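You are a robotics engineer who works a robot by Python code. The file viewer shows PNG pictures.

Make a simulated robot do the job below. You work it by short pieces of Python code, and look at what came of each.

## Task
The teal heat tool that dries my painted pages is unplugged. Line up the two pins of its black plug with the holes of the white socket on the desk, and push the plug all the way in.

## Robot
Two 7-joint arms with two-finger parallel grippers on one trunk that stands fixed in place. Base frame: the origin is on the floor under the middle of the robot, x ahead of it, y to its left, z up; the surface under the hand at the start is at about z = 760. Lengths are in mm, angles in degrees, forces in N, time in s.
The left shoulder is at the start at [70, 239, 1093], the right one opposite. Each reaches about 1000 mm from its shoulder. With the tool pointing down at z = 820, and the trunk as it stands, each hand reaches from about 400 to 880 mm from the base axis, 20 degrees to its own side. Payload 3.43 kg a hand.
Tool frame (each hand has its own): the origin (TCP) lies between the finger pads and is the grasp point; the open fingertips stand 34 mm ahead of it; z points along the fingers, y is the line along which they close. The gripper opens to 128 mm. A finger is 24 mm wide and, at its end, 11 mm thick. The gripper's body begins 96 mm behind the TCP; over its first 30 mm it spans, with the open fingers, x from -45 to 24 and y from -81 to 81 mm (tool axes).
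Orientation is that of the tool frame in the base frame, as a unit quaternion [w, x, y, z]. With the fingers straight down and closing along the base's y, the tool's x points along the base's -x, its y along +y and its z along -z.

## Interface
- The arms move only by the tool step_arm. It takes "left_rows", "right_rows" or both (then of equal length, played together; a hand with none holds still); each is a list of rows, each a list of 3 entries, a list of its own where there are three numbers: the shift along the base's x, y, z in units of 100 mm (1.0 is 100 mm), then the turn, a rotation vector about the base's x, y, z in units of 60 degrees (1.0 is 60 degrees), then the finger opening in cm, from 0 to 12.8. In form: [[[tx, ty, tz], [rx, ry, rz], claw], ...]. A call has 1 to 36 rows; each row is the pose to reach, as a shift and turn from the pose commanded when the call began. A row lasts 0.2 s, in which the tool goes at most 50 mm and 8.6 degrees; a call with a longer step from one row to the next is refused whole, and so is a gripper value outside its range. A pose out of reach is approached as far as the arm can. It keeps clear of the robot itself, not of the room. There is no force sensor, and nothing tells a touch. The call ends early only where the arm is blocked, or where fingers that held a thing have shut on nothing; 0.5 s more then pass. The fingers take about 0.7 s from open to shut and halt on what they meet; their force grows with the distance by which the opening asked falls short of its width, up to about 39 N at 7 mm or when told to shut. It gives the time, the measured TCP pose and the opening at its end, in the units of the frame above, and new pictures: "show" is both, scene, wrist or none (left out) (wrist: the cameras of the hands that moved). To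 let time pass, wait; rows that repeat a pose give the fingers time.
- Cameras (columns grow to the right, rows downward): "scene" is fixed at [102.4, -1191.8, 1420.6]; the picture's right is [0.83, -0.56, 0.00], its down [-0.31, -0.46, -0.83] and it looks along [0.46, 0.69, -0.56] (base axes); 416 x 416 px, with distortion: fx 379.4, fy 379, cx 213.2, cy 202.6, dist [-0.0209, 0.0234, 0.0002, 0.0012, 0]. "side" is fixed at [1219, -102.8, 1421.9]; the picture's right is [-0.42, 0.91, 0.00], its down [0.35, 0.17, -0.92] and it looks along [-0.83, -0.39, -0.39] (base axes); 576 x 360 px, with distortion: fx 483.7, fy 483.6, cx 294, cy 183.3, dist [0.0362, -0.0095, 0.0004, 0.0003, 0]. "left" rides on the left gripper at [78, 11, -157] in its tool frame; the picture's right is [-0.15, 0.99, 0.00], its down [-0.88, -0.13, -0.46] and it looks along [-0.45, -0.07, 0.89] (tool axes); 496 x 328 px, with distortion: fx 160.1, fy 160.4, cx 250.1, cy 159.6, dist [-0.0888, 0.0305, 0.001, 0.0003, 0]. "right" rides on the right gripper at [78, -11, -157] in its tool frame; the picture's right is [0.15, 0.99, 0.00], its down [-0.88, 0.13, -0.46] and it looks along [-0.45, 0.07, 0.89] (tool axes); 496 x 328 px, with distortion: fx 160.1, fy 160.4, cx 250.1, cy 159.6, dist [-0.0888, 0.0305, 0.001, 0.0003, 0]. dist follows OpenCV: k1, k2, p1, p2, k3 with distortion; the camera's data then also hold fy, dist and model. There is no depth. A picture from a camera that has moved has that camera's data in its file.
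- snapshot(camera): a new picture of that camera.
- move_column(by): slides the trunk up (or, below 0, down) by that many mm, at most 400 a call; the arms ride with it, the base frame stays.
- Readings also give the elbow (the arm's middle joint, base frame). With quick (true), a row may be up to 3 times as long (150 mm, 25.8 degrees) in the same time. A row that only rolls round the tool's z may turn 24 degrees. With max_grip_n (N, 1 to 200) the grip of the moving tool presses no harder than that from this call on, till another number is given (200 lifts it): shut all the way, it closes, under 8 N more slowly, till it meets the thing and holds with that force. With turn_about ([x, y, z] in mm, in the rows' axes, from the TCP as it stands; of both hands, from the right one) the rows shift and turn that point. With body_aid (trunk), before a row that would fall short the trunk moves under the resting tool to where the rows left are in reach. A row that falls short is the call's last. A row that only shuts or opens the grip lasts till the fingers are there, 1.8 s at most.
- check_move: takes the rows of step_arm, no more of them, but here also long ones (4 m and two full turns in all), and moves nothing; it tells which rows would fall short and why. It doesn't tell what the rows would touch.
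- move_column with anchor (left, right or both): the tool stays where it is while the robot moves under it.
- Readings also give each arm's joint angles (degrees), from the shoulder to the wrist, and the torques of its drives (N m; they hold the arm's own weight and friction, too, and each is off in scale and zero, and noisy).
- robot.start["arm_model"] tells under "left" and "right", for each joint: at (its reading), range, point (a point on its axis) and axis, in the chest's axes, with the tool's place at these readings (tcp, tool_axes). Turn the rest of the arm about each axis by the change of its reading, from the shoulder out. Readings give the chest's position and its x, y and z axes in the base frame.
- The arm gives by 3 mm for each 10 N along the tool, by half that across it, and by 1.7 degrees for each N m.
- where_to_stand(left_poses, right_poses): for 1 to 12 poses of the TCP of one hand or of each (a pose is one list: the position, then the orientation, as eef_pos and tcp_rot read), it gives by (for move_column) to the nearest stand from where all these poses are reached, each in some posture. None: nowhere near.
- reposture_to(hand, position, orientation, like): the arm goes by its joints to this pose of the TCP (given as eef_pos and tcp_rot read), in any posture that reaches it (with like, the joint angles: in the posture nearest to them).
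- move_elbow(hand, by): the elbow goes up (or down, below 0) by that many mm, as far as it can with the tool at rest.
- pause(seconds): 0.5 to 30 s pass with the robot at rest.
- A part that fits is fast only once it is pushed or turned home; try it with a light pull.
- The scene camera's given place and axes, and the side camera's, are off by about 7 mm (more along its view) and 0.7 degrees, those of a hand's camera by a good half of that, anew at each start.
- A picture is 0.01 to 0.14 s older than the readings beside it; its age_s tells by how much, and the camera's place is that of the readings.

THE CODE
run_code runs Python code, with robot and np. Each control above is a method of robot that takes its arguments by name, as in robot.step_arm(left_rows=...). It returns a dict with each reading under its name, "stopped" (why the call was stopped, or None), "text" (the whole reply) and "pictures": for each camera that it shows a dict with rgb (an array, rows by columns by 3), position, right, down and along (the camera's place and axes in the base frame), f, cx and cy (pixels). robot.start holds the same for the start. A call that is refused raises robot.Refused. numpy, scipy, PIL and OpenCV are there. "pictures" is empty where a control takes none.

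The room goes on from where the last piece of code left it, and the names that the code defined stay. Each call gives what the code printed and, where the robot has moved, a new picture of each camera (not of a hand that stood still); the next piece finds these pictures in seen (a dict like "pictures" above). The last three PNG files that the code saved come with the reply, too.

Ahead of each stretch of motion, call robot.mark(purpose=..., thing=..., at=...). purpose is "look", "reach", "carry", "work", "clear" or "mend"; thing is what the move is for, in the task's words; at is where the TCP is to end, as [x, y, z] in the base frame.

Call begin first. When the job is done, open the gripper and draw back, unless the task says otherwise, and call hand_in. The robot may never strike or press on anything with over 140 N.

Request:
begin()

```text
The code runs in /workdir/runs/start0.
t: 0.0
left_eef_pos: [592.4, -86.9, 1118.5]
left_tcp_rot: [0.0, -0.001, 1.0, 0.001]
left_finger_gap: 128.0
left_joint angles: [108.3, 0.3, -75.1, 70.2, -77.1, 109.6, -105.4]
left_joint torques: [29.8, 0.43, 7.49, -0.91, -0.08, -0.36, -0.19]
left_elbow: [474.3, 211.5, 1234.0]
right_eef_pos: [343.2, -445.7, 1062.0]
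right_tcp_rot: [-0.001, -0.001, 1.0, 0.0]
right_finger_gap: 128.0
right_joint angles: [8.2, 105.4, 19.9, 129.3, -60.0, 100.8, -136.2]
right_joint torques: [4.7, 18.24, 5.71, -2.47, 0.03, -0.14, -0.01]
right_elbow: [82.0, -649.4, 1219.7]
trunk travel left (down, up): [-574.0, 366.0]
chest position: [5.6, -2.6, 1093.2]
chest axes: [[1.0, 0.0002, -0.0032], [-0.0002, 1.0, 0.0022], [0.0032, -0.0022, 1.0]]
at 0 s; pictures: scene, right, left, side
```

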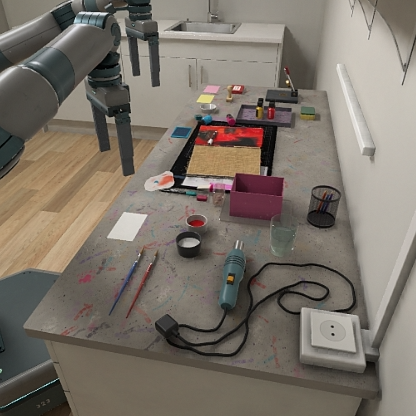

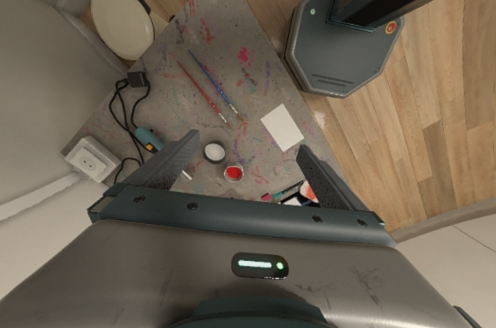

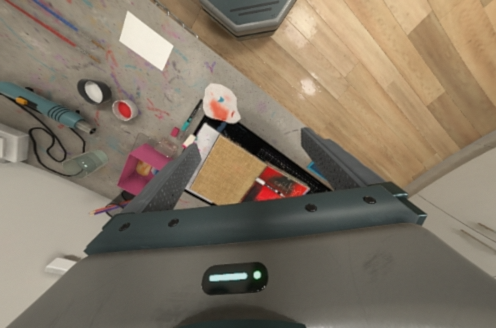

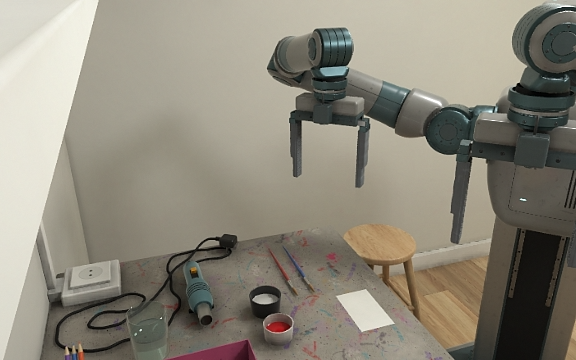

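```python
import cv2, numpy as np
from PIL import Image
print(robot.start.keys())
P=robot.start['pictures']
for k,p in P.items():
    print(k,{a:b for a,b in p.items() if a!='rgb'})
print(robot.start['arm_model'])
def crop(p,x0,y0,x1,y1,s,name):
    im=p['rgb'] if isinstance(p,dict) else p
    im=np.asarray(im)[y0:y1,x0:x1]
    im=cv2.resize(im.astype(np.uint8),None,fx=s,fy=s,interpolation=cv2.INTER_CUBIC)
    Image.fromarray(im).save(name)
crop(P['scene'],130,220,390,400,4,'a.png')
crop(P['side'],40,210,300,360,4,'b.png')
crop(P['right'],50,50,200,200,6,'c.png')
```

```text
dict_keys(['stopped', 'text', 't', 'left_eef_pos', 'left_tcp_rot', 'left_finger_gap', 'left_joint angles', 'left_joint torques', 'left_elbow', 'right_eef_pos', 'right_tcp_rot', 'right_finger_gap', 'right_joint angles', 'right_joint torques', 'right_elbow', 'trunk travel left (down, up)', 'chest position', 'chest axes', 'pictures', 'arm_model'])
scene {'position': array([  102.4, -1191.8,  1420.6]), 'right': array([ 0.8302, -0.5574,  0.    ]), 'down': array([-0.3101, -0.4619, -0.8309]), 'along': array([ 0.4632,  0.6899, -0.5564]), 'f': 379.4, 'cx': 213.2, 'cy': 202.6, 'fy': 379.0, 'dist': array([-0.0209,  0.0234,  0.0002,  0.0012,  0.    ]), 'model': 'radial', 'age_s': 0.117}
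right {'position': array([ 264.3, -457.9, 1219.4]), 'right': array([-0.1472,  0.9891,  0.0018]), 'down': array([0.8813, 0.1303, 0.4543]), 'along': array([ 0.4492,  0.0684, -0.8908]), 'f': 160.1, 'cx': 250.1, 'cy': 159.6, 'fy': 160.4, 'dist': array([-0.0888,  0.0305,  0.001 ,  0.0003,  0.    ]), 'model': 'radial', 'age_s': 0.127}
left {'position': array([ 515.8,  -76.7, 1274. ]), 'right': array([ 1.455e-01,  9.893e-01, -1.000e-04]), 'down': array([ 0.881 , -0.1297,  0.4549]), 'along': array([ 0.4501, -0.0663, -0.8905]), 'f': 160.1, 'cx': 250.1, 'cy': 159.6, 'fy': 160.4, 'dist': array([-0.0888,  0.0305,  0.001 ,  0.0003,  0.    ]), 'model': 'radial', 'age_s': 0.134}
side {'position': array([1219. , -102.8, 1421.9]), 'right': array([-0.4248,  0.9053,  0.    ]), 'down': array([ 0.3532,  0.1657, -0.9208]), 'along': array([-0.8335, -0.3912, -0.3901]), 'f': 483.7, 'cx': 294.0, 'cy': 183.3, 'fy': 483.6, 'dist': array([ 0.0362, -0.0095,  0.0004,  0.0003,  0.    ]), 'model': 'radial', 'age_s': 0.126}
{'left': {'at': [108.29, 0.31, -75.09, 70.21, -77.1, 109.63, -105.43], 'range': [[-66.0, 170.0], [-23.0, 147.0], [-147.0, 147.0], [2.0, 144.0], [-164.0, 164.0], [-115.0, 115.0], [-172.0, 172.0]], 'point': [[66.5, 165.7, 0.2], [66.5, 241.8, 0.0], [188.4, 242.6, 40.8], [470.3, 212.9, 143.9], [527.1, 126.1, 187.5], [584.1, -81.4, 265.5], [584.4, -81.6, 210.5]], 'axis': [[0.0, -1.0, 0.0022], [-0.3169, 0.0021, 0.9485], [-0.9484, -0.0061, -0.3169], [0.3075, -0.2593, -0.9155], [-0.2491, 0.9067, -0.3404], [0.9638, 0.2665, 0.0045], [-0.0056, 0.0034, 1.0]], 'slides': [False, False, False, False, False, False, False], 'tcp': [585.4, -82.2, 29.5], 'tool_axes': [[-1.0, -0.0004, -0.0056], [-0.0004, 1.0, -0.0034], [0.0056, -0.0034, -1.0]]}, 'right': {'at': [8.16, 105.36, 19.93, 129.33, -59.96, 100.83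, -136.16], 'range': [[-66.0, 170.0], [-23.0, 147.0], [-147.0, 147.0], [2.0, 144.0], [-164.0, 164.0], [-115.0, 115.0], [-172.0, 172.0]], 'point': [[66.5, -160.9, 0.9], [66.5, -237.0, 1.1], [61.5, -360.9, 35.1], [78.8, -646.9, 129.3], [172.2, -595.9, 166.0], [334.0, -440.0, 209.3], [334.3, -440.1, 154.3]], 'axis': [[0.0, -1.0, 0.0022], [-0.9894, -0.0003, -0.1451], [-0.0384, -0.9637, 0.2642], [-0.4689, 0.2509, 0.8469], [0.7069, 0.6815, 0.1895], [-0.6932, 0.7207, -0.0061], [0.0054, -0.0033, -1.0]], 'slides': [False, False, False, False, False, False, False], 'tcp': [335.3, -440.7, -26.7], 'tool_axes': [[-1.0, -0.0008, -0.0054], [-0.0007, 1.0, -0.0033], [0.0054, -0.0033, -1.0]]}}
at 0 s; pictures: a.png, b.png, c.png
```

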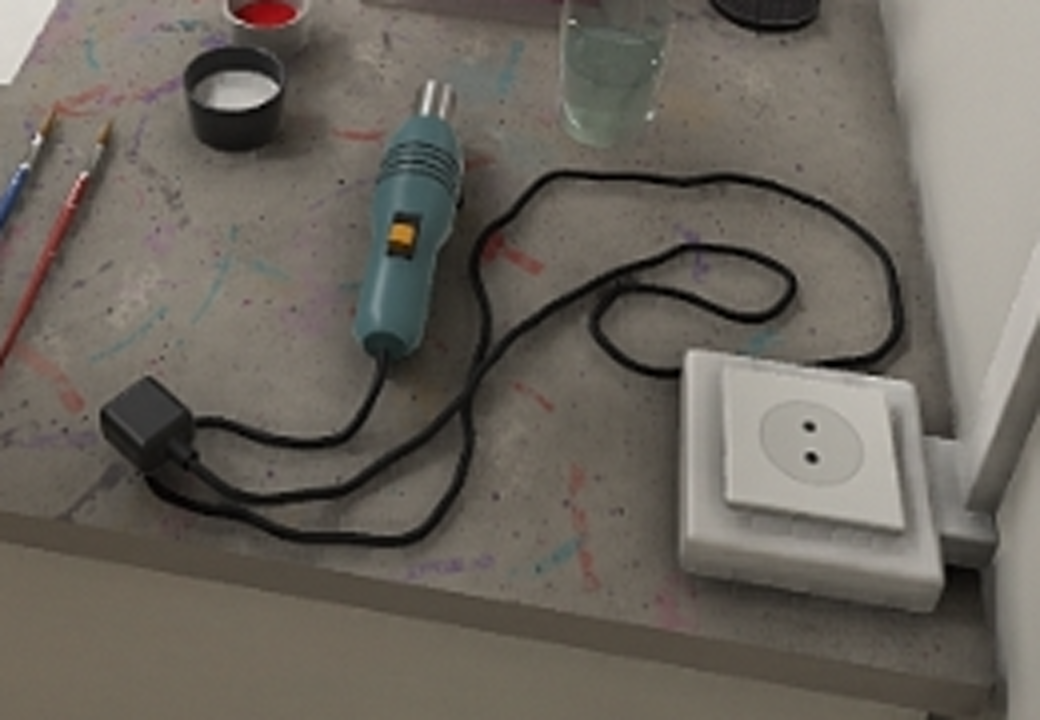

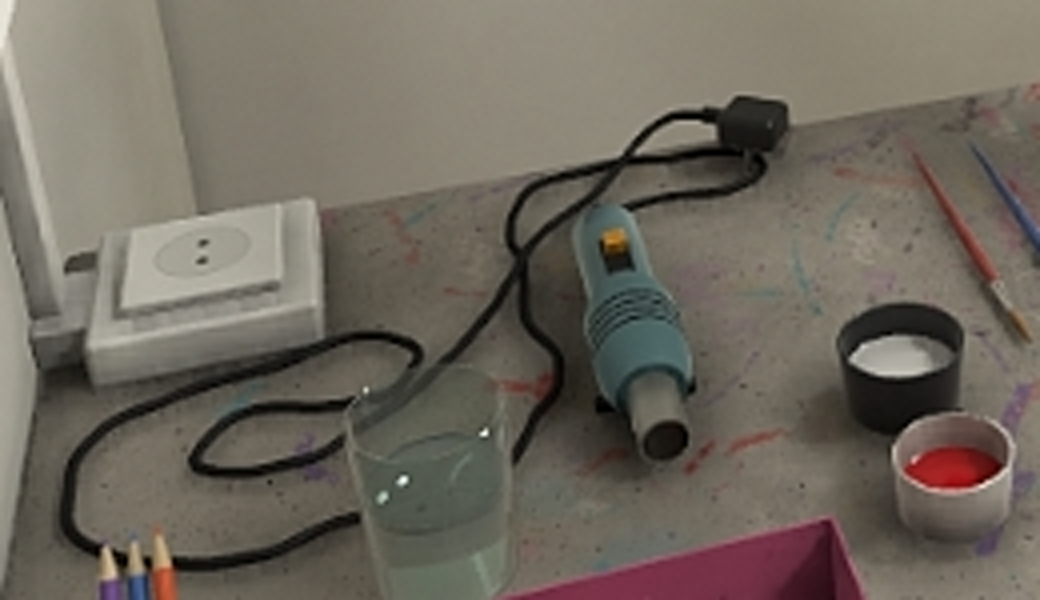

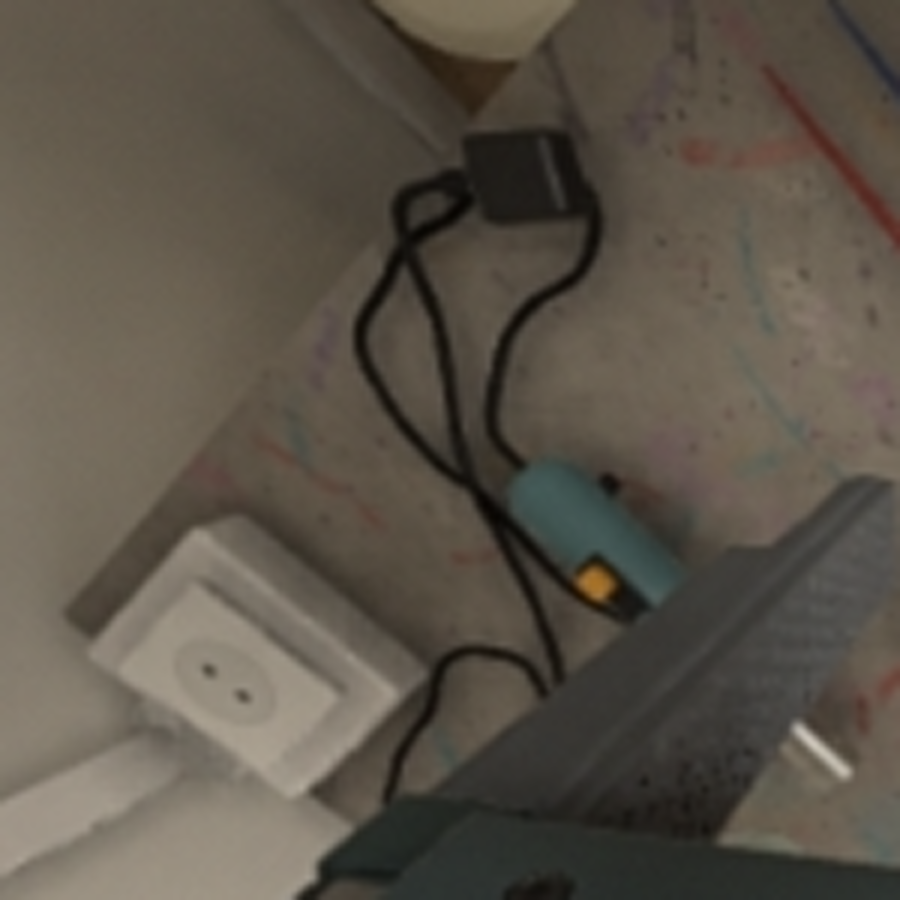

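```python
def avg(cam,n=8):
    ims=[];
    for i in range(n):
        r=robot.snapshot(camera=cam); p=r['pictures'][cam]; ims.append(p['rgb'].astype(float))
    p=dict(p); p['rgb']=np.mean(ims,0); return p
S=avg('scene');D=avg('side');R0=avg('right');L0=avg('left')
def crop(p,x0,y0,x1,y1,s,name=None,gamma=1.0,gain=1.0):
    im=p['rgb'] if isinstance(p,dict) else p
    im=np.asarray(im)[y0:y1,x0:x1].astype(np.float32)
    im=cv2.resize(im,None,fx=s,fy=s,interpolation=cv2.INTER_CUBIC)
    im=(np.clip(im*gain/255,0,1)**gamma*255).astype(np.uint8)
    if name: Image.fromarray(im).save(name)
    return im
crop(S,145,300,205,360,16,'a.png',0.6,1.3)
crop(D,200,220,250,270,18,'b.png',0.6,1.3)
crop(R0,115,60,165,110,18,'c.png',0.6,1.3)
print(robot.snapshot(camera='scene')['t'])
```

```text
Traceback (most recent call last):
  File "code2", line 18, in <module>
    print(robot.snapshot(camera='scene')['t'])
          ~~~~~~~~~~~~~~~~~~~~~~~~~~~~~~^^^^^
KeyError: 't'
at 0 s; pictures: a.png, b.png, c.png
```

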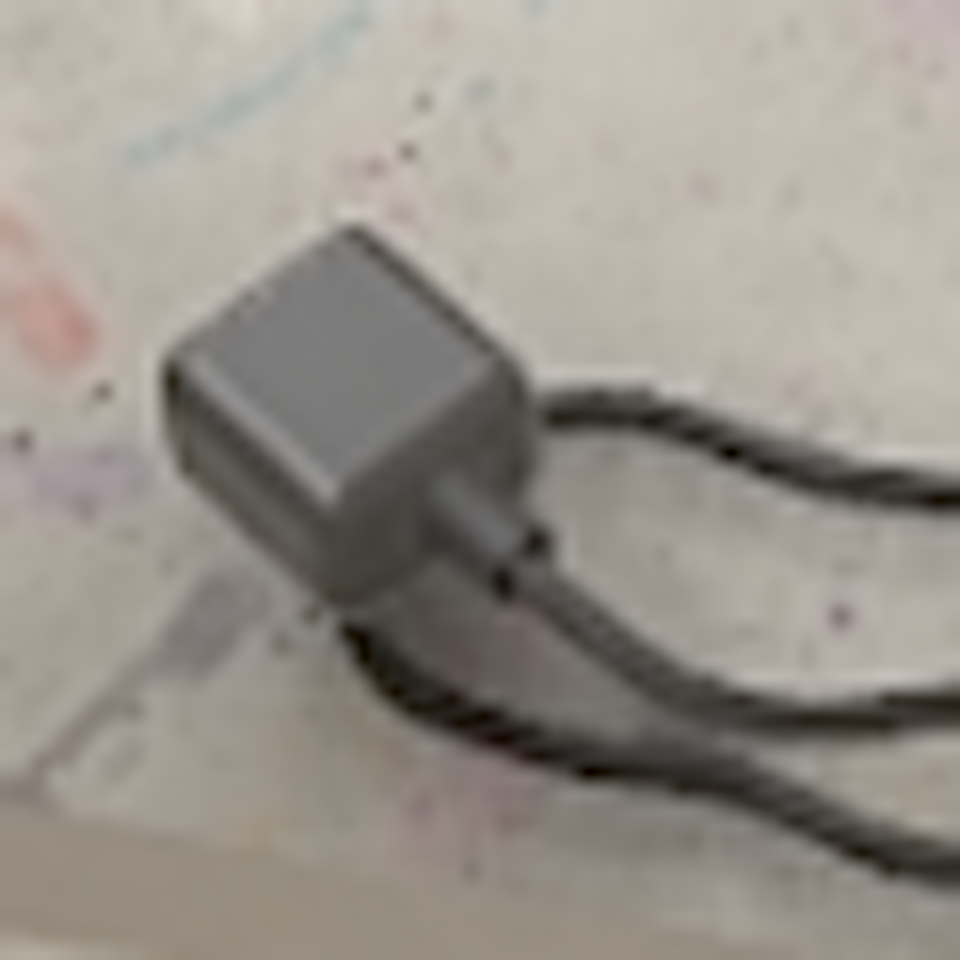

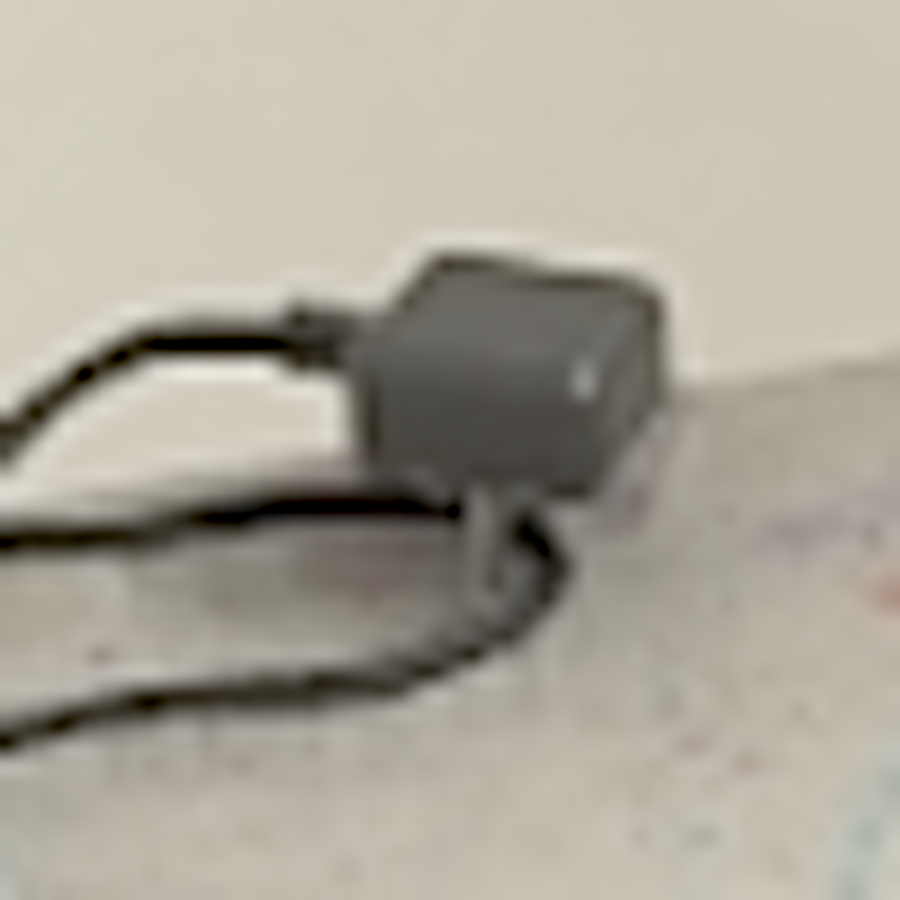

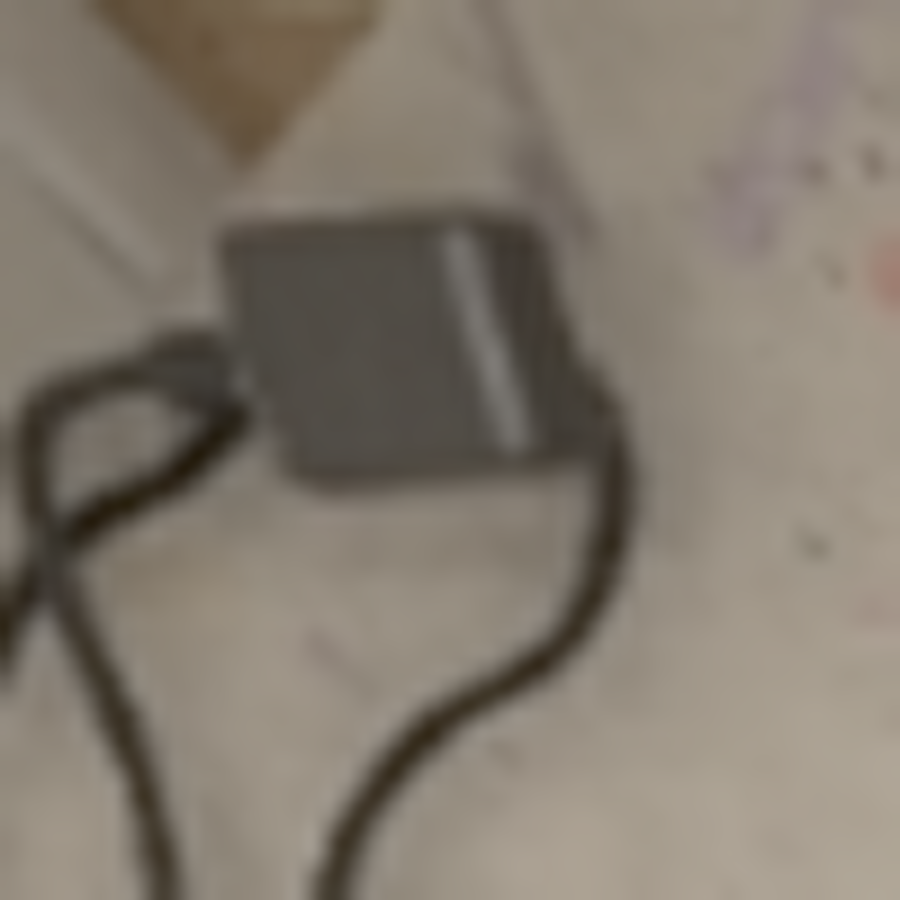

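```python
from scipy.spatial.transform import Rotation as Rot
from scipy.optimize import least_squares
def Kof(p): return np.array([[p['f'],0,p['cx']],[0,p['fy'],p['cy']],[0,0,1.]])
def Rof(p):
    M=np.array([p['right'],p['down'],p['along']],float)
    u,_,v=np.linalg.svd(M); return u@v
def proj(p,X):
    X=np.atleast_2d(np.array(X,float)); Xc=(X-p['position'])@Rof(p).T
    uv,_=cv2.projectPoints(Xc,np.zeros(3),np.zeros(3),Kof(p),np.array(p['dist'],float))
    return uv.reshape(-1,2)
def ray(p,uv):
    n=cv2.undistortPointsIter(np.array(uv,float).reshape(1,1,2),Kof(p),np.array(p['dist'],float),None,None,(3,100,1e-9)).ravel()
    d=Rof(p).T@np.array([n[0],n[1],1]); return d/np.linalg.norm(d)
def onz(p,uv,z):
    d=ray(p,uv); return p['position']+d*(z-p['position'][2])/d[2]
def tri(obs):
    A=np.zeros((3,3));b=np.zeros(3)
    for p,uv in obs:
        d=ray(p,uv);M=np.eye(3)-np.outer(d,d);A+=M;b+=M@p['position']
    X=np.linalg.solve(A,b)
    return X,[np.round(proj(p,X)[0]-uv,1) for p,uv in obs]
def px(x,y,x0,y0,s): return np.array([x0+(x+.5)/s-.5,y0+(y+.5)/s-.5])
np.set_printoptions(precision=2,suppress=True,linewidth=150)
crop(S,295,300,375,380,12,'a.png')
crop(D,52,250,132,315,12,'b.png')
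crop(R0,58,128,128,192,14,'c.png',0.9,1.3)
```

```text
at 0 s; pictures: a.png, b.png, c.png
```

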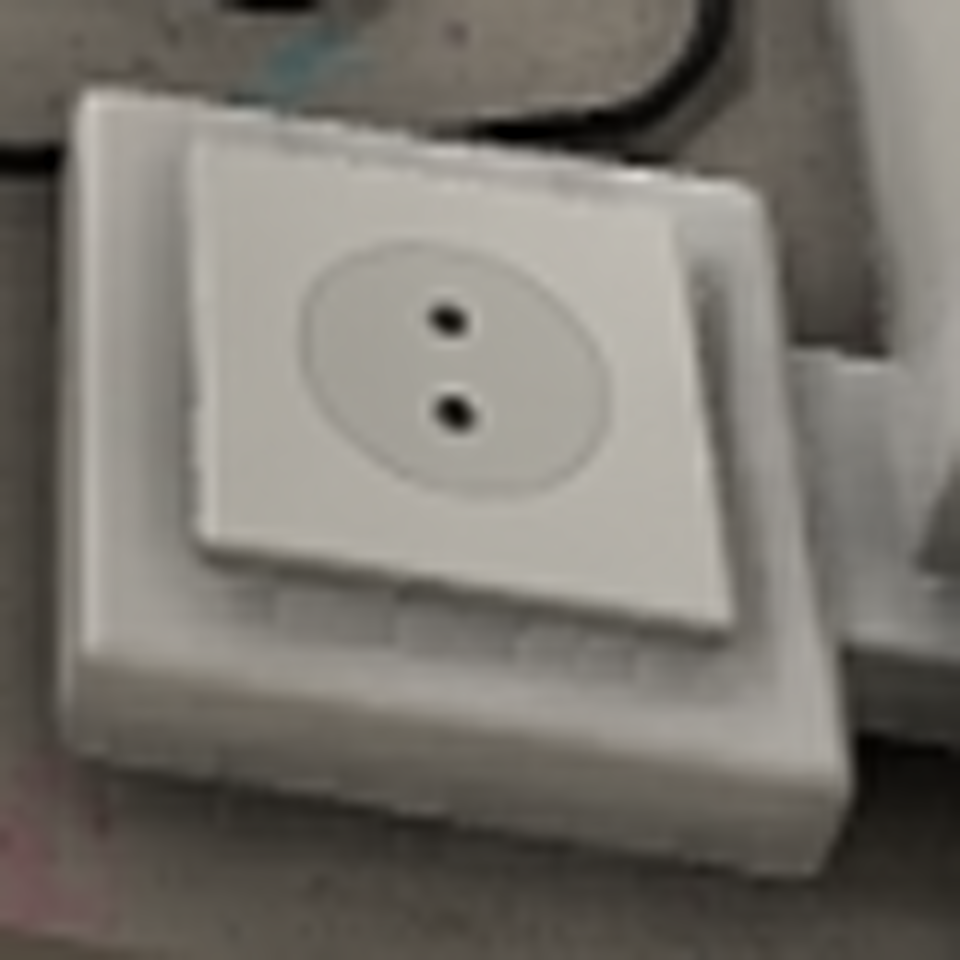

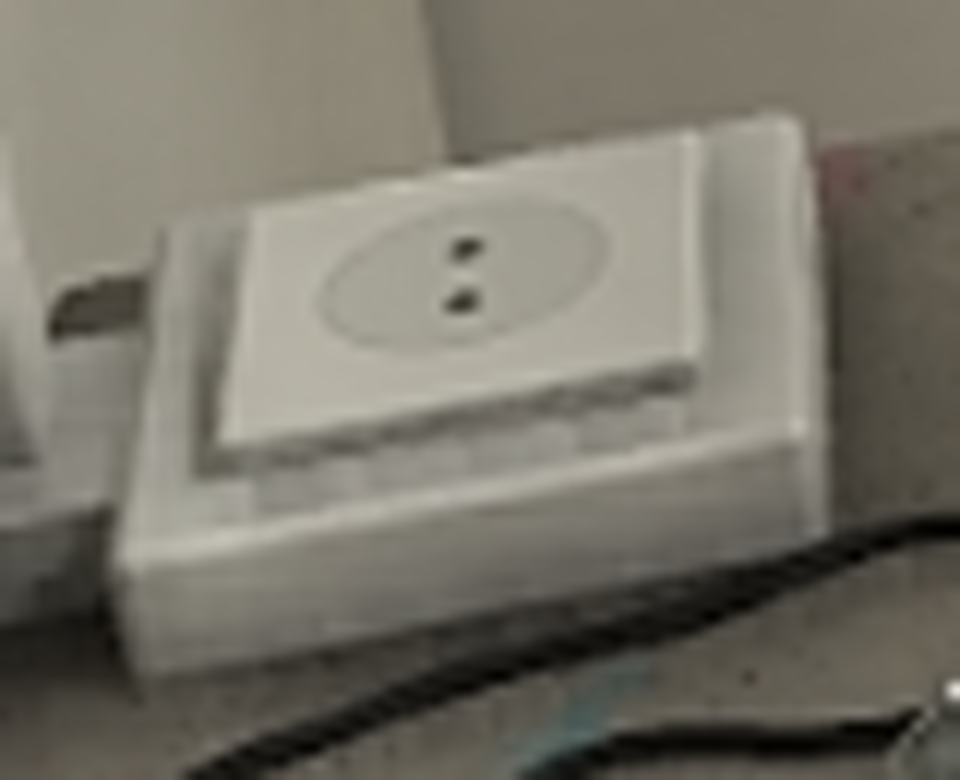

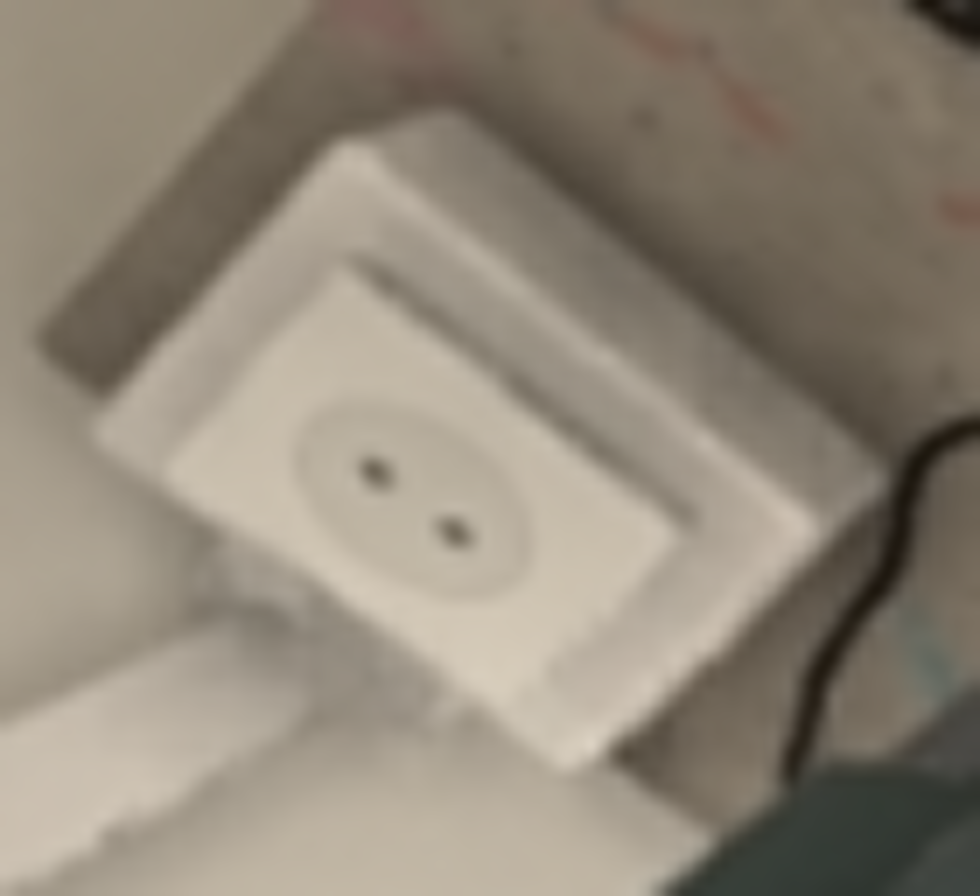

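```python
s=lambda x,y:px(x,y,295,300,12); d=lambda x,y:px(x,y,52,250,12); r=lambda x,y:px(x,y,58,128,14)
s2=lambda x,y:px(x,y,145,300,16); d2=lambda x,y:px(x,y,200,220,18); r2=lambda x,y:px(x,y,115,60,18)
pts={
'h_far':[(S,s(448,319)),(D,d(461,301)),(R0,r(453,533))],
'h_near':[(S,s(454,412)),(D,d(466,248)),(R0,r(375,472))],
'c1':[(S,s(192,135)),(D,d(697,358)),(R0,r(683,535))],
'c2':[(S,s(200,540)),(D,d(697,133)),(R0,r(343,262))],
'c3':[(S,s(733,620)),(D,d(250,210)),(R0,r(160,475))],
'c4':[(S,s(670,212)),(D,d(220,447)),(R0,r(490,712))],
'p_a':[(S,s2(350,228)),(D,d2(590,370)),(R0,r2(525,465))],
'p_b':[(S,s2(170,365)),(D,d2(655,285)),(R0,r2(455,220))],
'p_c':[(S,s2(330,505)),(D,d2(440,255)),(R0,r2(220,230))],
'p_d':[(S,s2(510,365)),(D,d2(365,340)),(R0,r2(295,485))],
'boot':[(S,s2(525,565)),(D,d2(295,335)),(R0,r2(150,368))],
}
X={}
for k,o in pts.items():
    X[k],e=tri(o);print(k,X[k],e)
print(X['h_far']-X['h_near'],X['c1']-X['c2'],X['c4']-X['c3'],X['c3']-X['c2'])
print(X['p_a']-X['p_b'],X['p_d']-X['p_c'],X['p_a']-X['p_d'],X['p_b']-X['p_c'])
crop(S,20,150,416,416,3,'a.png')
crop(D,30,200,450,360,3,'b.png')
crop(R0,50,0,370,220,4,'c.png',0.9,1.3)
```

```text
h_far [ 567.39 -920.7   802.73] [array([0.6, 0.1]), array([-0.4, -1.1]), array([ 1.4, -0.3])]
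h_near [ 553.82 -933.68  802.79] [array([0.5, 0.2]), array([-0.4, -1.1]), array([ 1.4, -0.2])]
c1 [ 561.5  -868.88  800.83] [array([0.4, 0.2]), array([-0.5, -1.1]), array([ 1.2, -0.2])]
c2 [ 503.07 -926.44  800.84] [array([0.1, 0.2]), array([-0.5, -0.8]), array([ 1.2, -0.1])]
c3 [ 561.12 -982.84  802.1 ] [array([ 0.4, -0.2]), array([-0.6, -1. ]), array([ 1.4, -0.5])]
c4 [ 617.28 -926.81  801.41] [array([1.2, 0.2]), array([-0.2, -1.7]), array([ 1.9, -0.5])]
p_a [ 308.24 -710.09  805.64] [array([-1.2, -0.8]), array([-2.,  0.]), array([ 1.2, -0.5])]
p_b [ 279.68 -716.33  804.2 ] [array([-1.1, -0.5]), array([-1.8, -0.2]), array([ 1.4, -0.1])]
p_c [ 285.64 -747.78  805.45] [array([-1.1, -0. ]), array([-1.4, -0.4]), array([1.4, 0.4])]
p_d [ 314.7  -742.05  806.87] [array([-0.7, -0.5]), array([-1.5, -0.2]), array([ 1.1, -0.4])]
boot [ 303.59 -763.4   798.63] [array([-1.1, -0.2]), array([-2. , -0.8]), array([2.1, 0. ])]
[13.56 12.97 -0.06] [58.43 57.56 -0.01] [56.15 56.03 -0.69] [ 58.05 -56.4    1.26]
[28.56  6.23  1.44] [29.05  5.73  1.41] [-6.45 31.96 -1.22] [-5.96 31.45 -1.25]
at 0 s; pictures: a.png, b.png, c.png
```

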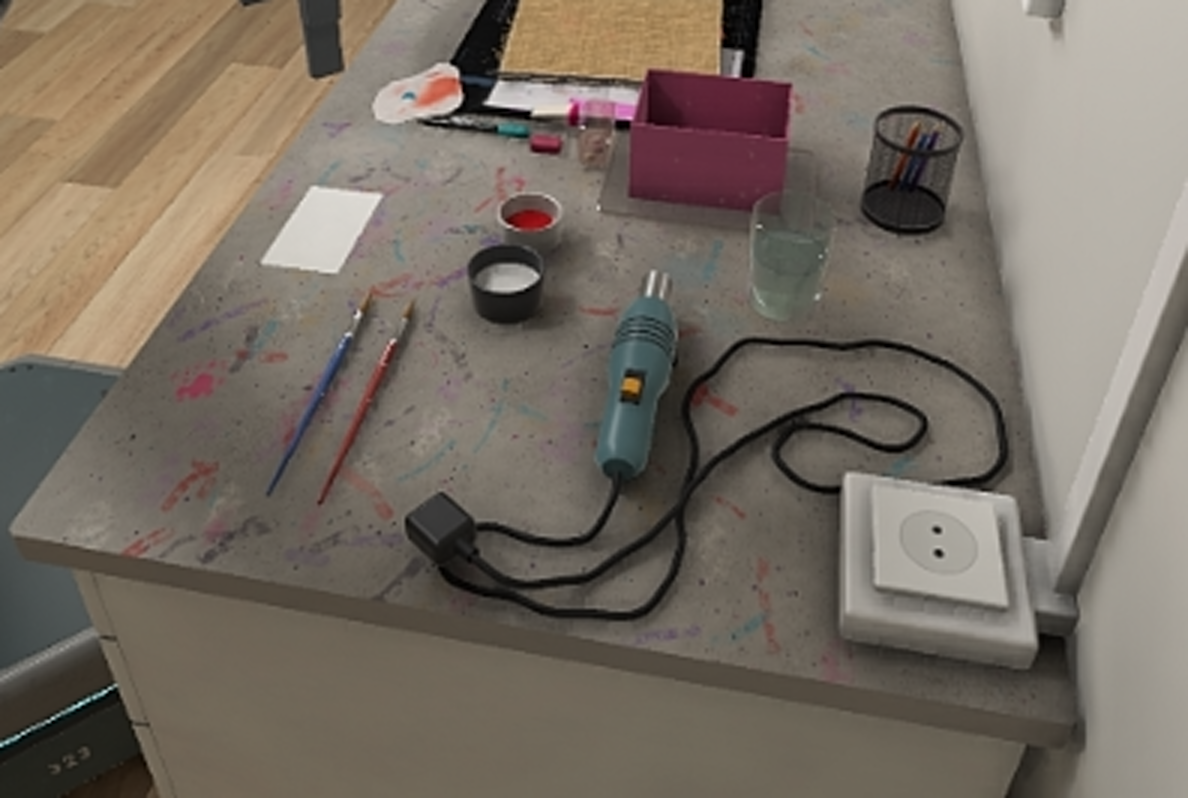

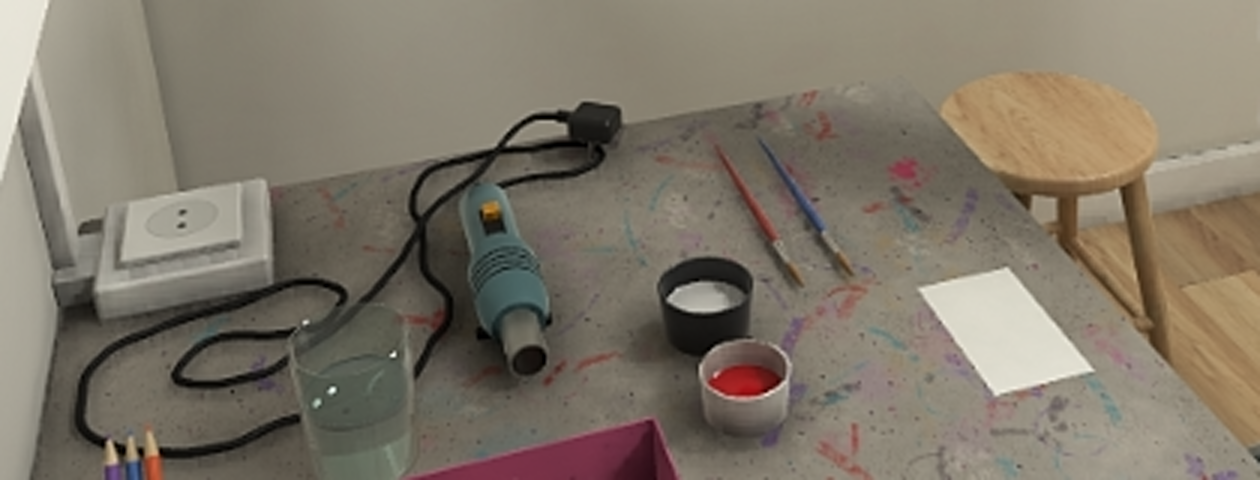

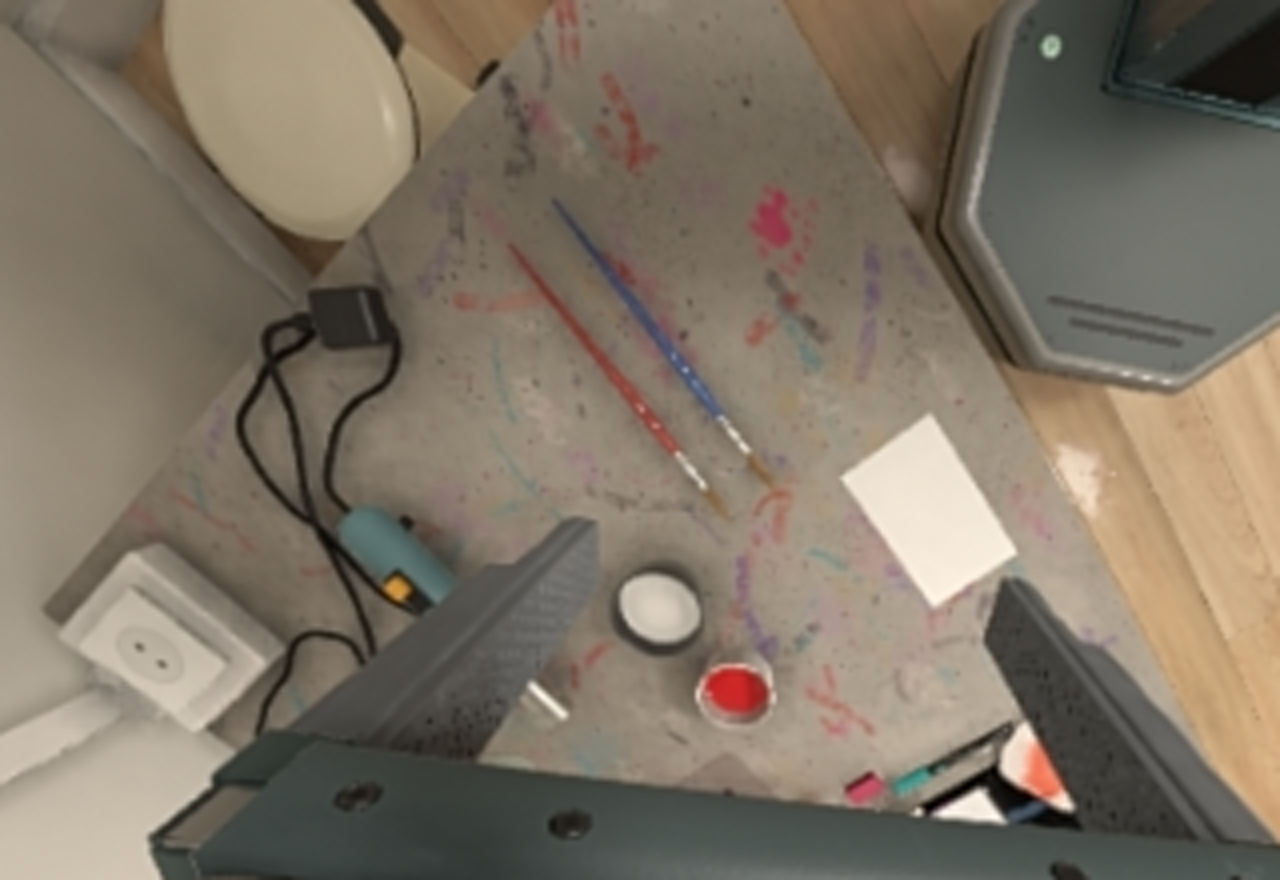

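```python
def ortho(p,x0,x1,y0,y1,z,sc):
    xs=np.arange(x0,x1,1/sc); ys=np.arange(y1,y0,-1/sc)
    XX,YY=np.meshgrid(xs,ys); Pn=np.stack([XX.ravel(),YY.ravel(),np.full(XX.size,z)],1)
    uv=proj2(p,Pn).reshape(XX.shape+(2,)).astype(np.float32)
    return cv2.remap(p['rgb'].astype(np.float32),uv[...,0],uv[...,1],cv2.INTER_CUBIC).clip(0,255).astype(np.uint8)
def proj2(p,X):
    Xc=(np.atleast_2d(X)-p['position'])@Rof(p).T
    x=Xc[:,0]/Xc[:,2];y=Xc[:,1]/Xc[:,2];r2=x*x+y*y;k1,k2,p1,p2,k3=p['dist']
    f=1+k1*r2+k2*r2*r2
    return np.stack([p['f']*(x*f+2*p1*x*y+p2*(r2+2*x*x))+p['cx'],p['fy']*(y*f+p1*(r2+2*y*y)+2*p2*x*y)+p['cy']],1)
o=ortho(S,200,800,-1100,-500,762,1.6).copy()
for x in range(200,801,100):
    cv2.line(o,(int((x-200)*1.6),0),(int((x-200)*1.6),960),(255,255,0),1);cv2.putText(o,str(x),(int((x-200)*1.6)+2,15),0,.5,(255,255,0))
for y in range(-1100,-499,100):
    cv2.line(o,(0,int((-500-y)*1.6)),(960,int((-500-y)*1.6)),(255,255,0),1);cv2.putText(o,str(y),(2,int((-500-y)*1.6)-3),0,.5,(255,255,0))
Image.fromarray(o).save('a.png')
pc=np.mean([X[k] for k in('p_a','p_b','p_c','p_d')],0);print(pc)
u=lambda a:np.array([np.cos(np.radians(a)),np.sin(np.radians(a)),0])
im=crop(D,200,220,250,270,18,None,0.6,1.3).copy()
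for ang,c in((11.5,(255,0,0)),(101.5,(0,0,255))):
    for sg in(1,-1):
        a=pc+sg*9.5*u(ang);q=proj(D,[[a[0],a[1],779],[a[0],a[1],760]])+[1.7,.2]
        q=((q-[200,220]+.5)*18).astype(int);cv2.line(im,tuple(map(int,q[0])),tuple(map(int,q[1])),c,2)
Image.fromarray(im).save('b.png')
def Rtool(az,t):
    t=np.radians(t); z=u(az)*np.sin(t)+np.array([0,0,-np.cos(t)]); y=u(az+90); return Rot.from_matrix(np.array([np.cross(y,z),y,z]).T)
def q_(R): q=R.as_quat(); return [float(v) for v in (q[3],q[0],q[1],q[2])]
def R_(q): return Rot.from_quat([q[1],q[2],q[3],q[0]])
for t in (0,20,25,30,35,40,45):
    Rs=Rtool(-45.5,t);Rp=Rtool(-78.5,t)
    ps=np.array([560,-927,812])+7*u(-45.5)-34*Rs.apply([0,0,1]); pp=np.array([297,-729,789])+7*u(-78.5)-34*Rp.apply([0,0,1])
    print(t,robot.where_to_stand(right_poses=[list(map(float,ps))+q_(Rs),list(map(float,ps+[0,0,50]))+q_(Rs),list(map(float,pp))+q_(Rp)])['text'])
```

```text
[ 297.07 -729.06  805.54]
0 by: None
20 by: None
25 by: None
30 by: 0.0
35 by: 0.0
40 by: 0.0
45 by: 0.0
at 0 s; pictures: scene, side, a.png, b.png
```

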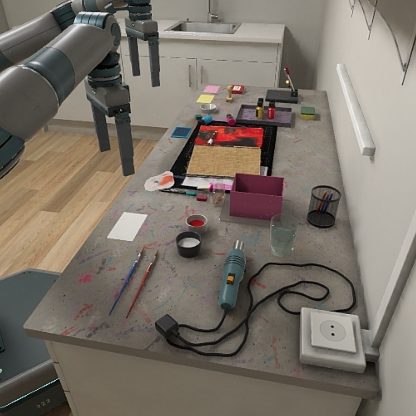

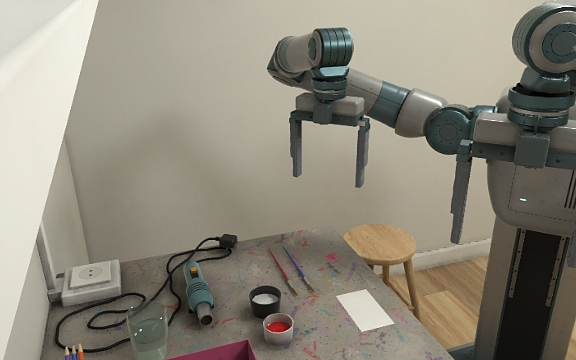

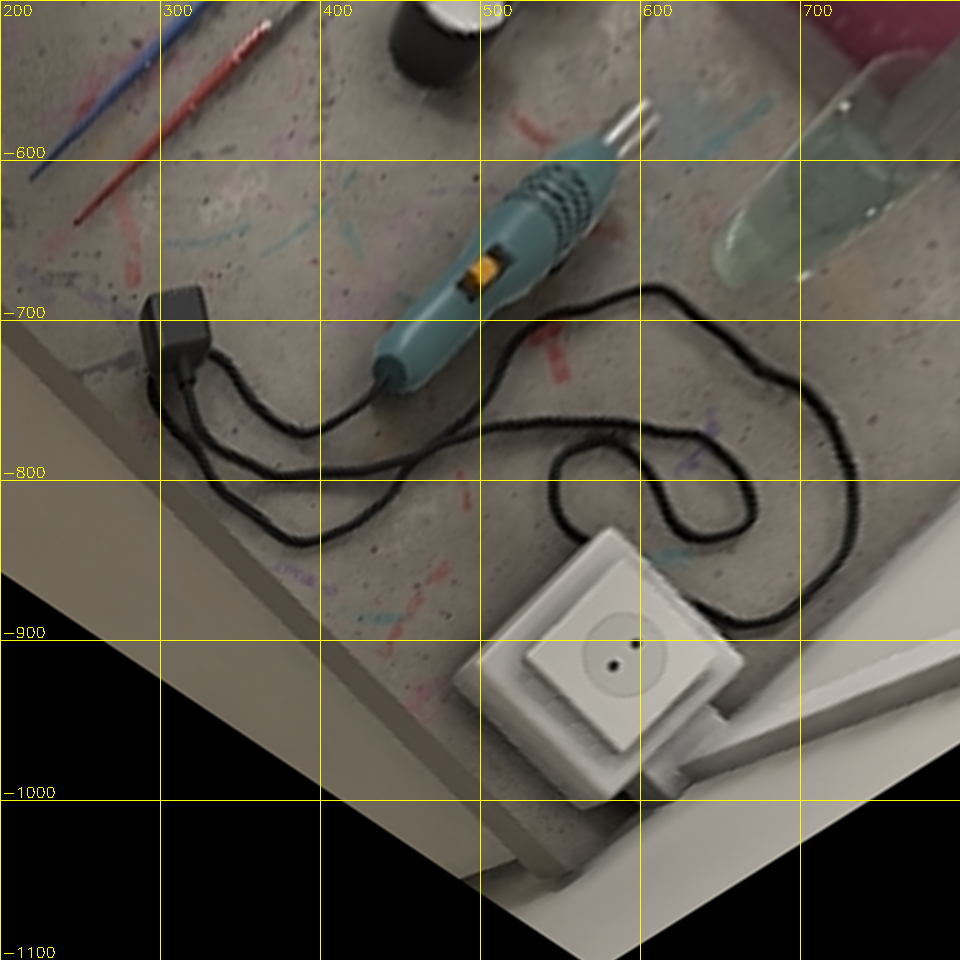

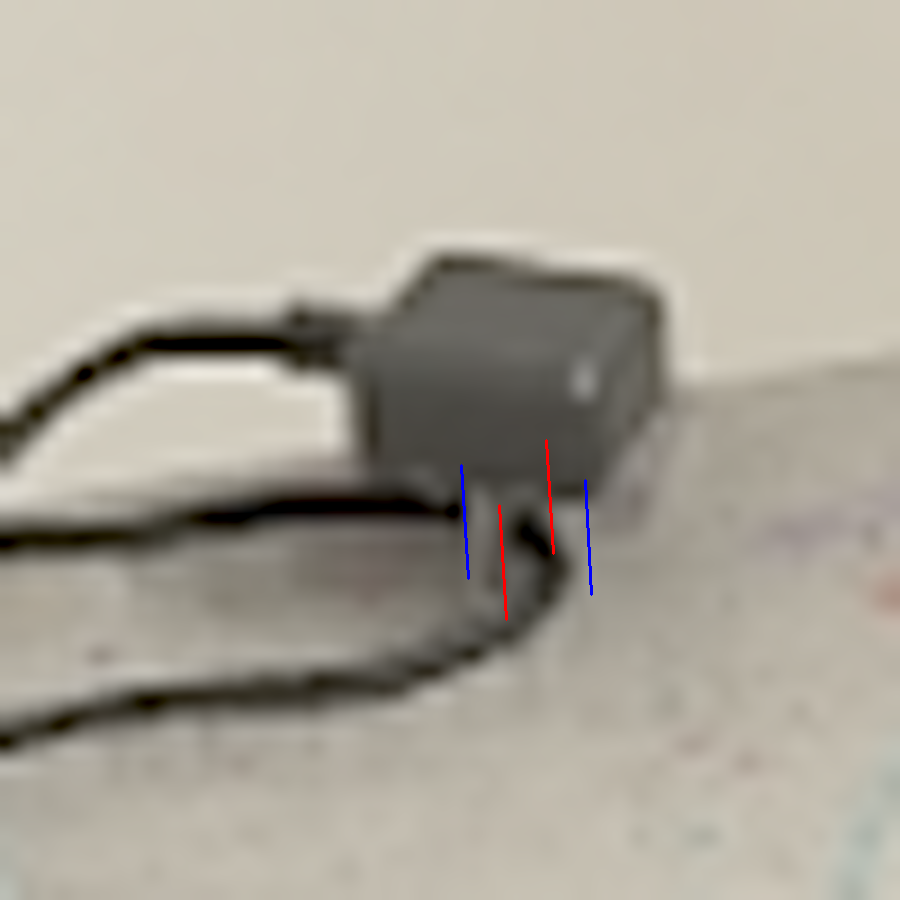

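```python
cmdP=np.array(robot.start['right_eef_pos'],float); cmdR=R_(robot.start['right_tcp_rot']); cmdG=12.8
def row(p,R,g): return [[float(v) for v in (np.array(p)-cmdP)/100],[float(v) for v in np.degrees((R*cmdR.inv()).as_rotvec())/60],float(g)]
T=40
Rs=Rtool(-45.5,T);Rp=Rtool(-78.5,T)
ps=np.array([560,-927,812])+7*u(-45.5)-34*Rs.apply([0,0,1]); pp=np.array([297,-729,789])+7*u(-78.5)-34*Rp.apply([0,0,1])
pre=pp-70*Rp.apply([0,0,1])
print(pre,pp,ps)
c=robot.check_move(right_rows=[row(pre,Rp,7),row(pp,Rp,7),row(pp+[0,0,80],Rp,7),row(ps+[0,0,60],Rs,7),row(ps-[0,0,10],Rs,7)])
print(c)
am=robot.start['arm_model']['right']
pt=np.array(am['point']);print(np.linalg.norm(pt[3]-pt[1]),np.linalg.norm(pt[5]-pt[3]))
for t in (30,35,40,45):
    R=Rtool(-45.5,t);w=np.array([560,-927,812])+7*u(-45.5)-270*R.apply([0,0,1]);print(t,w,np.linalg.norm(w-[72,-239.6,1093]))
print(np.degrees((Rp*cmdR.inv()).magnitude()))
```

```text
[ 285.07 -670.35  868.67] [ 294.04 -714.44  815.05] [ 549.59 -916.4   838.05]
{'stopped': None, 'text': 'every row is in reach', 'every row is in reach': '', 'pictures': {}}
429.6563045039604 338.1340710428335
30 [ 470.28 -835.7  1045.83] 718.4671550040823
35 [ 456.36 -821.53 1033.17] 699.971343831398
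40 [ 443.26 -808.21 1018.83] 683.1172697541913
45 [ 431.09 -795.82 1002.92] 668.1619768499882
86.75725469063336
at 0 s; pictures: scene, side
```

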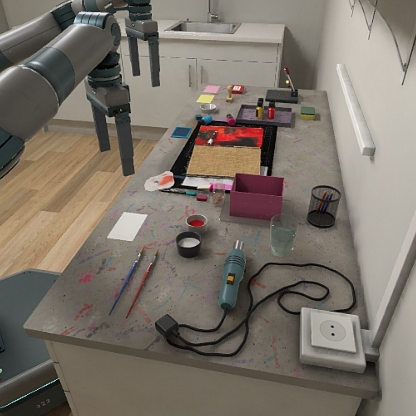

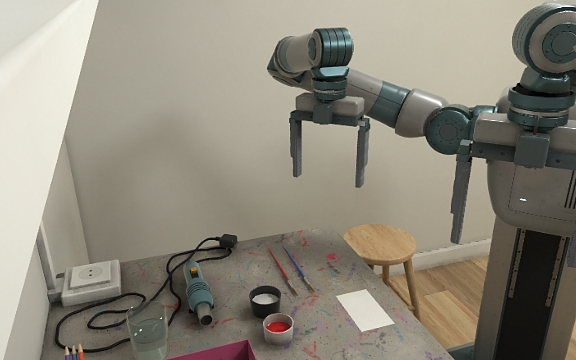

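```python
def path(way,n,g=None,ease=True):
    # way: Bezier control points after the present position; last is (p,R)
    Pn=[cmdP]+[np.array(w,float) for w in way[0]];R1=way[1]
    rv=(R1*cmdR.inv()).as_rotvec(); out=[]
    for i in range(1,n+1):
        t=i/n; t=(0.5*t+0.5*(3*t*t-2*t**3)) if ease else t
        Q=list(Pn)
        while len(Q)>1: Q=[a*(1-t)+b*t for a,b in zip(Q,Q[1:])]
        out.append((Q[0],Rot.from_rotvec(rv*t)*cmdR,cmdG if g is None else cmdG+(g-cmdG)*t))
    return out
log=[]
def run(poses,**kw):
    global cmdP,cmdR,cmdG,last
    last=robot.step_arm(right_rows=[row(*p) for p in poses],**kw)
    cmdP,cmdR,cmdG=np.array(poses[-1][0],float),poses[-1][1],poses[-1][2]
    log.append(last)
    print('stopped',last['stopped'],'t',last['t'],'cmd',cmdP,'pos',last['right_eef_pos'],'err',np.array(last['right_eef_pos'])-cmdP,'rot err',np.degrees((R_(last['right_tcp_rot'])*cmdR.inv()).as_rotvec()),'gap',last['right_finger_gap'])
    print(' q',last['right_joint angles'],'tau',last['right_joint torques'],'elbow',last['right_elbow'],'chest',last['chest position'])
    return last
robot.mark(purpose='reach',thing='black plug',at=[float(v) for v in pp])
run(path(([pre-90*Rp.apply([0,0,1])+[0,0,20],pre],Rp),15,g=7.0))
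R1=avg('right');S1=avg('scene');D1=avg('side');st1=last
crop(R1,190,70,350,190,7,'a.png',0.7,1.3)
```

```text
stopped None t 5.1 cmd [ 285.07 -670.35  868.67] pos [283.5, -669.5, 869.1] err [-1.57  0.85  0.43] rot err [-0.15 -0.21  0.06] gap 69.1
 q [53.7, 113.0, -74.3, 140.1, -133.5, 84.3, -61.8] tau [-1.79, 11.88, 5.51, 1.53, -0.49, 0.23, 0.01] elbow [-36.2, -646.4, 1180.1] chest [3.0, -2.5, 1093.5]
at 5 s; pictures: scene, right, side, a.png
```

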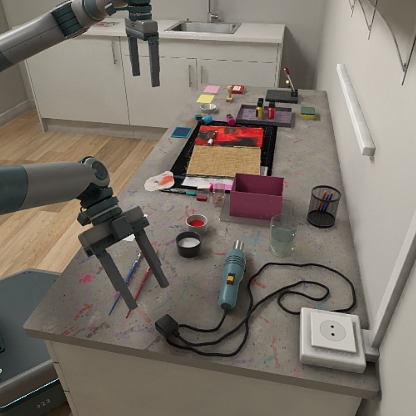

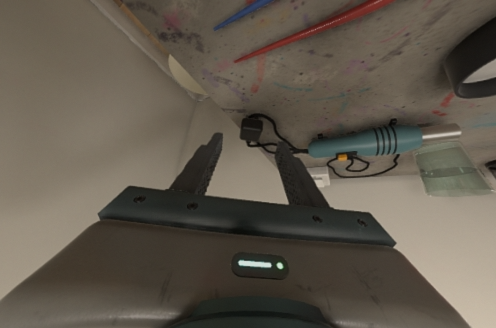

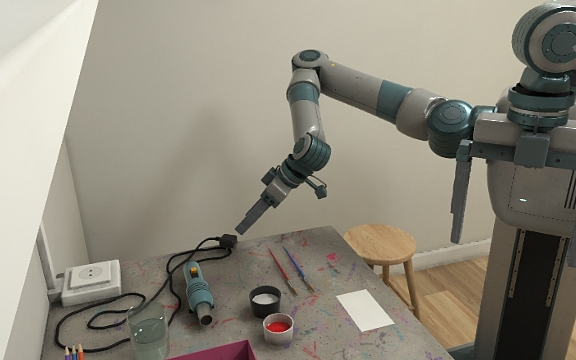

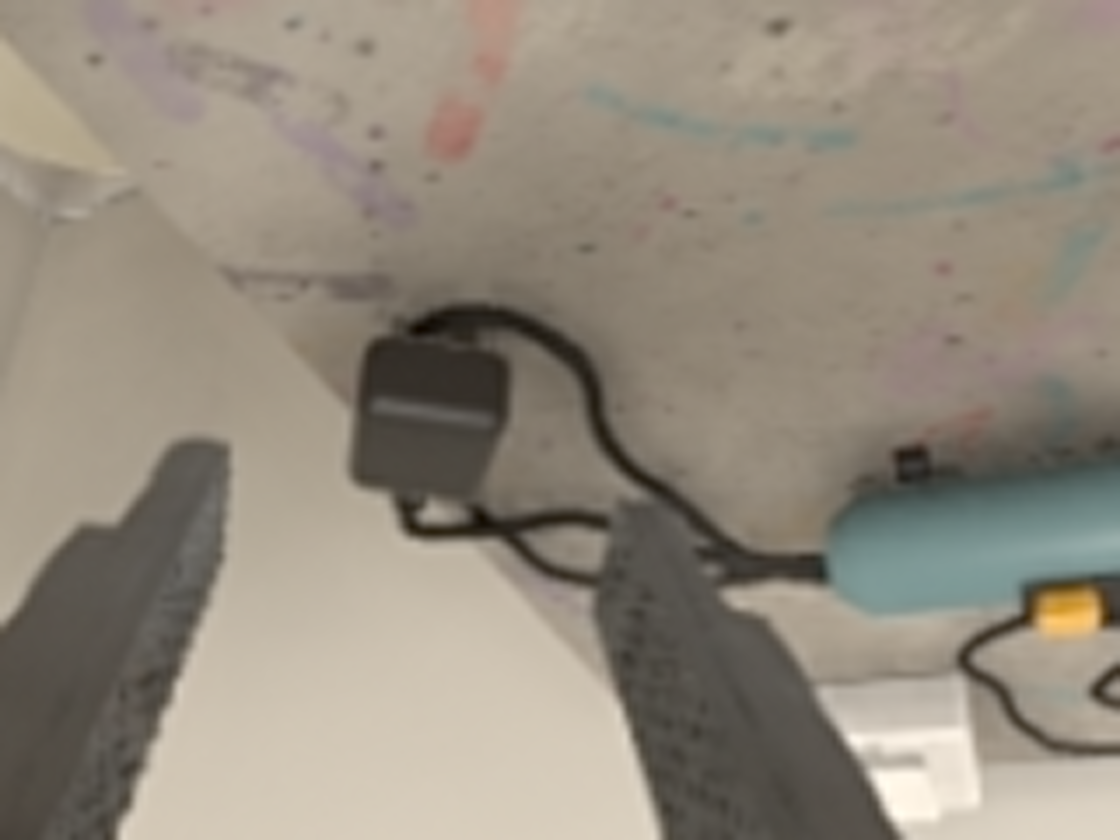

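```python
ims=[ortho(p,50,700,-1000,-250,760,0.8) for p in (S,D,R0,R1)]
Image.fromarray(np.vstack([np.hstack(ims[:2]),np.hstack(ims[2:])])).save('a.png')
crop(S1,70,195,200,350,6,'b.png',0.7,1.2)
crop(D1,200,150,340,265,7,'c.png',0.7,1.2)
def rel(p,st):
    R=R_(st['right_tcp_rot']);return R.inv().apply(p['position']-np.array(st['right_eef_pos'])),Rof(p)@R.as_matrix()
np.set_printoptions(precision=3)
print(rel(R0,robot.start));print(rel(R1,st1))
```

```text
code5:5: RuntimeWarning: overflow encountered in cast
  uv=proj2(p,Pn).reshape(XX.shape+(2,)).astype(np.float32)
(array([  79.239,  -12.042, -157.242]), array([[ 0.145,  0.989, -0.001],
       [-0.881,  0.129, -0.456],
       [-0.451,  0.068,  0.89 ]]))
(array([  76.459,  -12.699, -157.179]), array([[ 0.145,  0.989, -0.   ],
       [-0.881,  0.129, -0.455],
       [-0.45 ,  0.066,  0.891]]))
at 5 s; pictures: a.png, b.png, c.png
```

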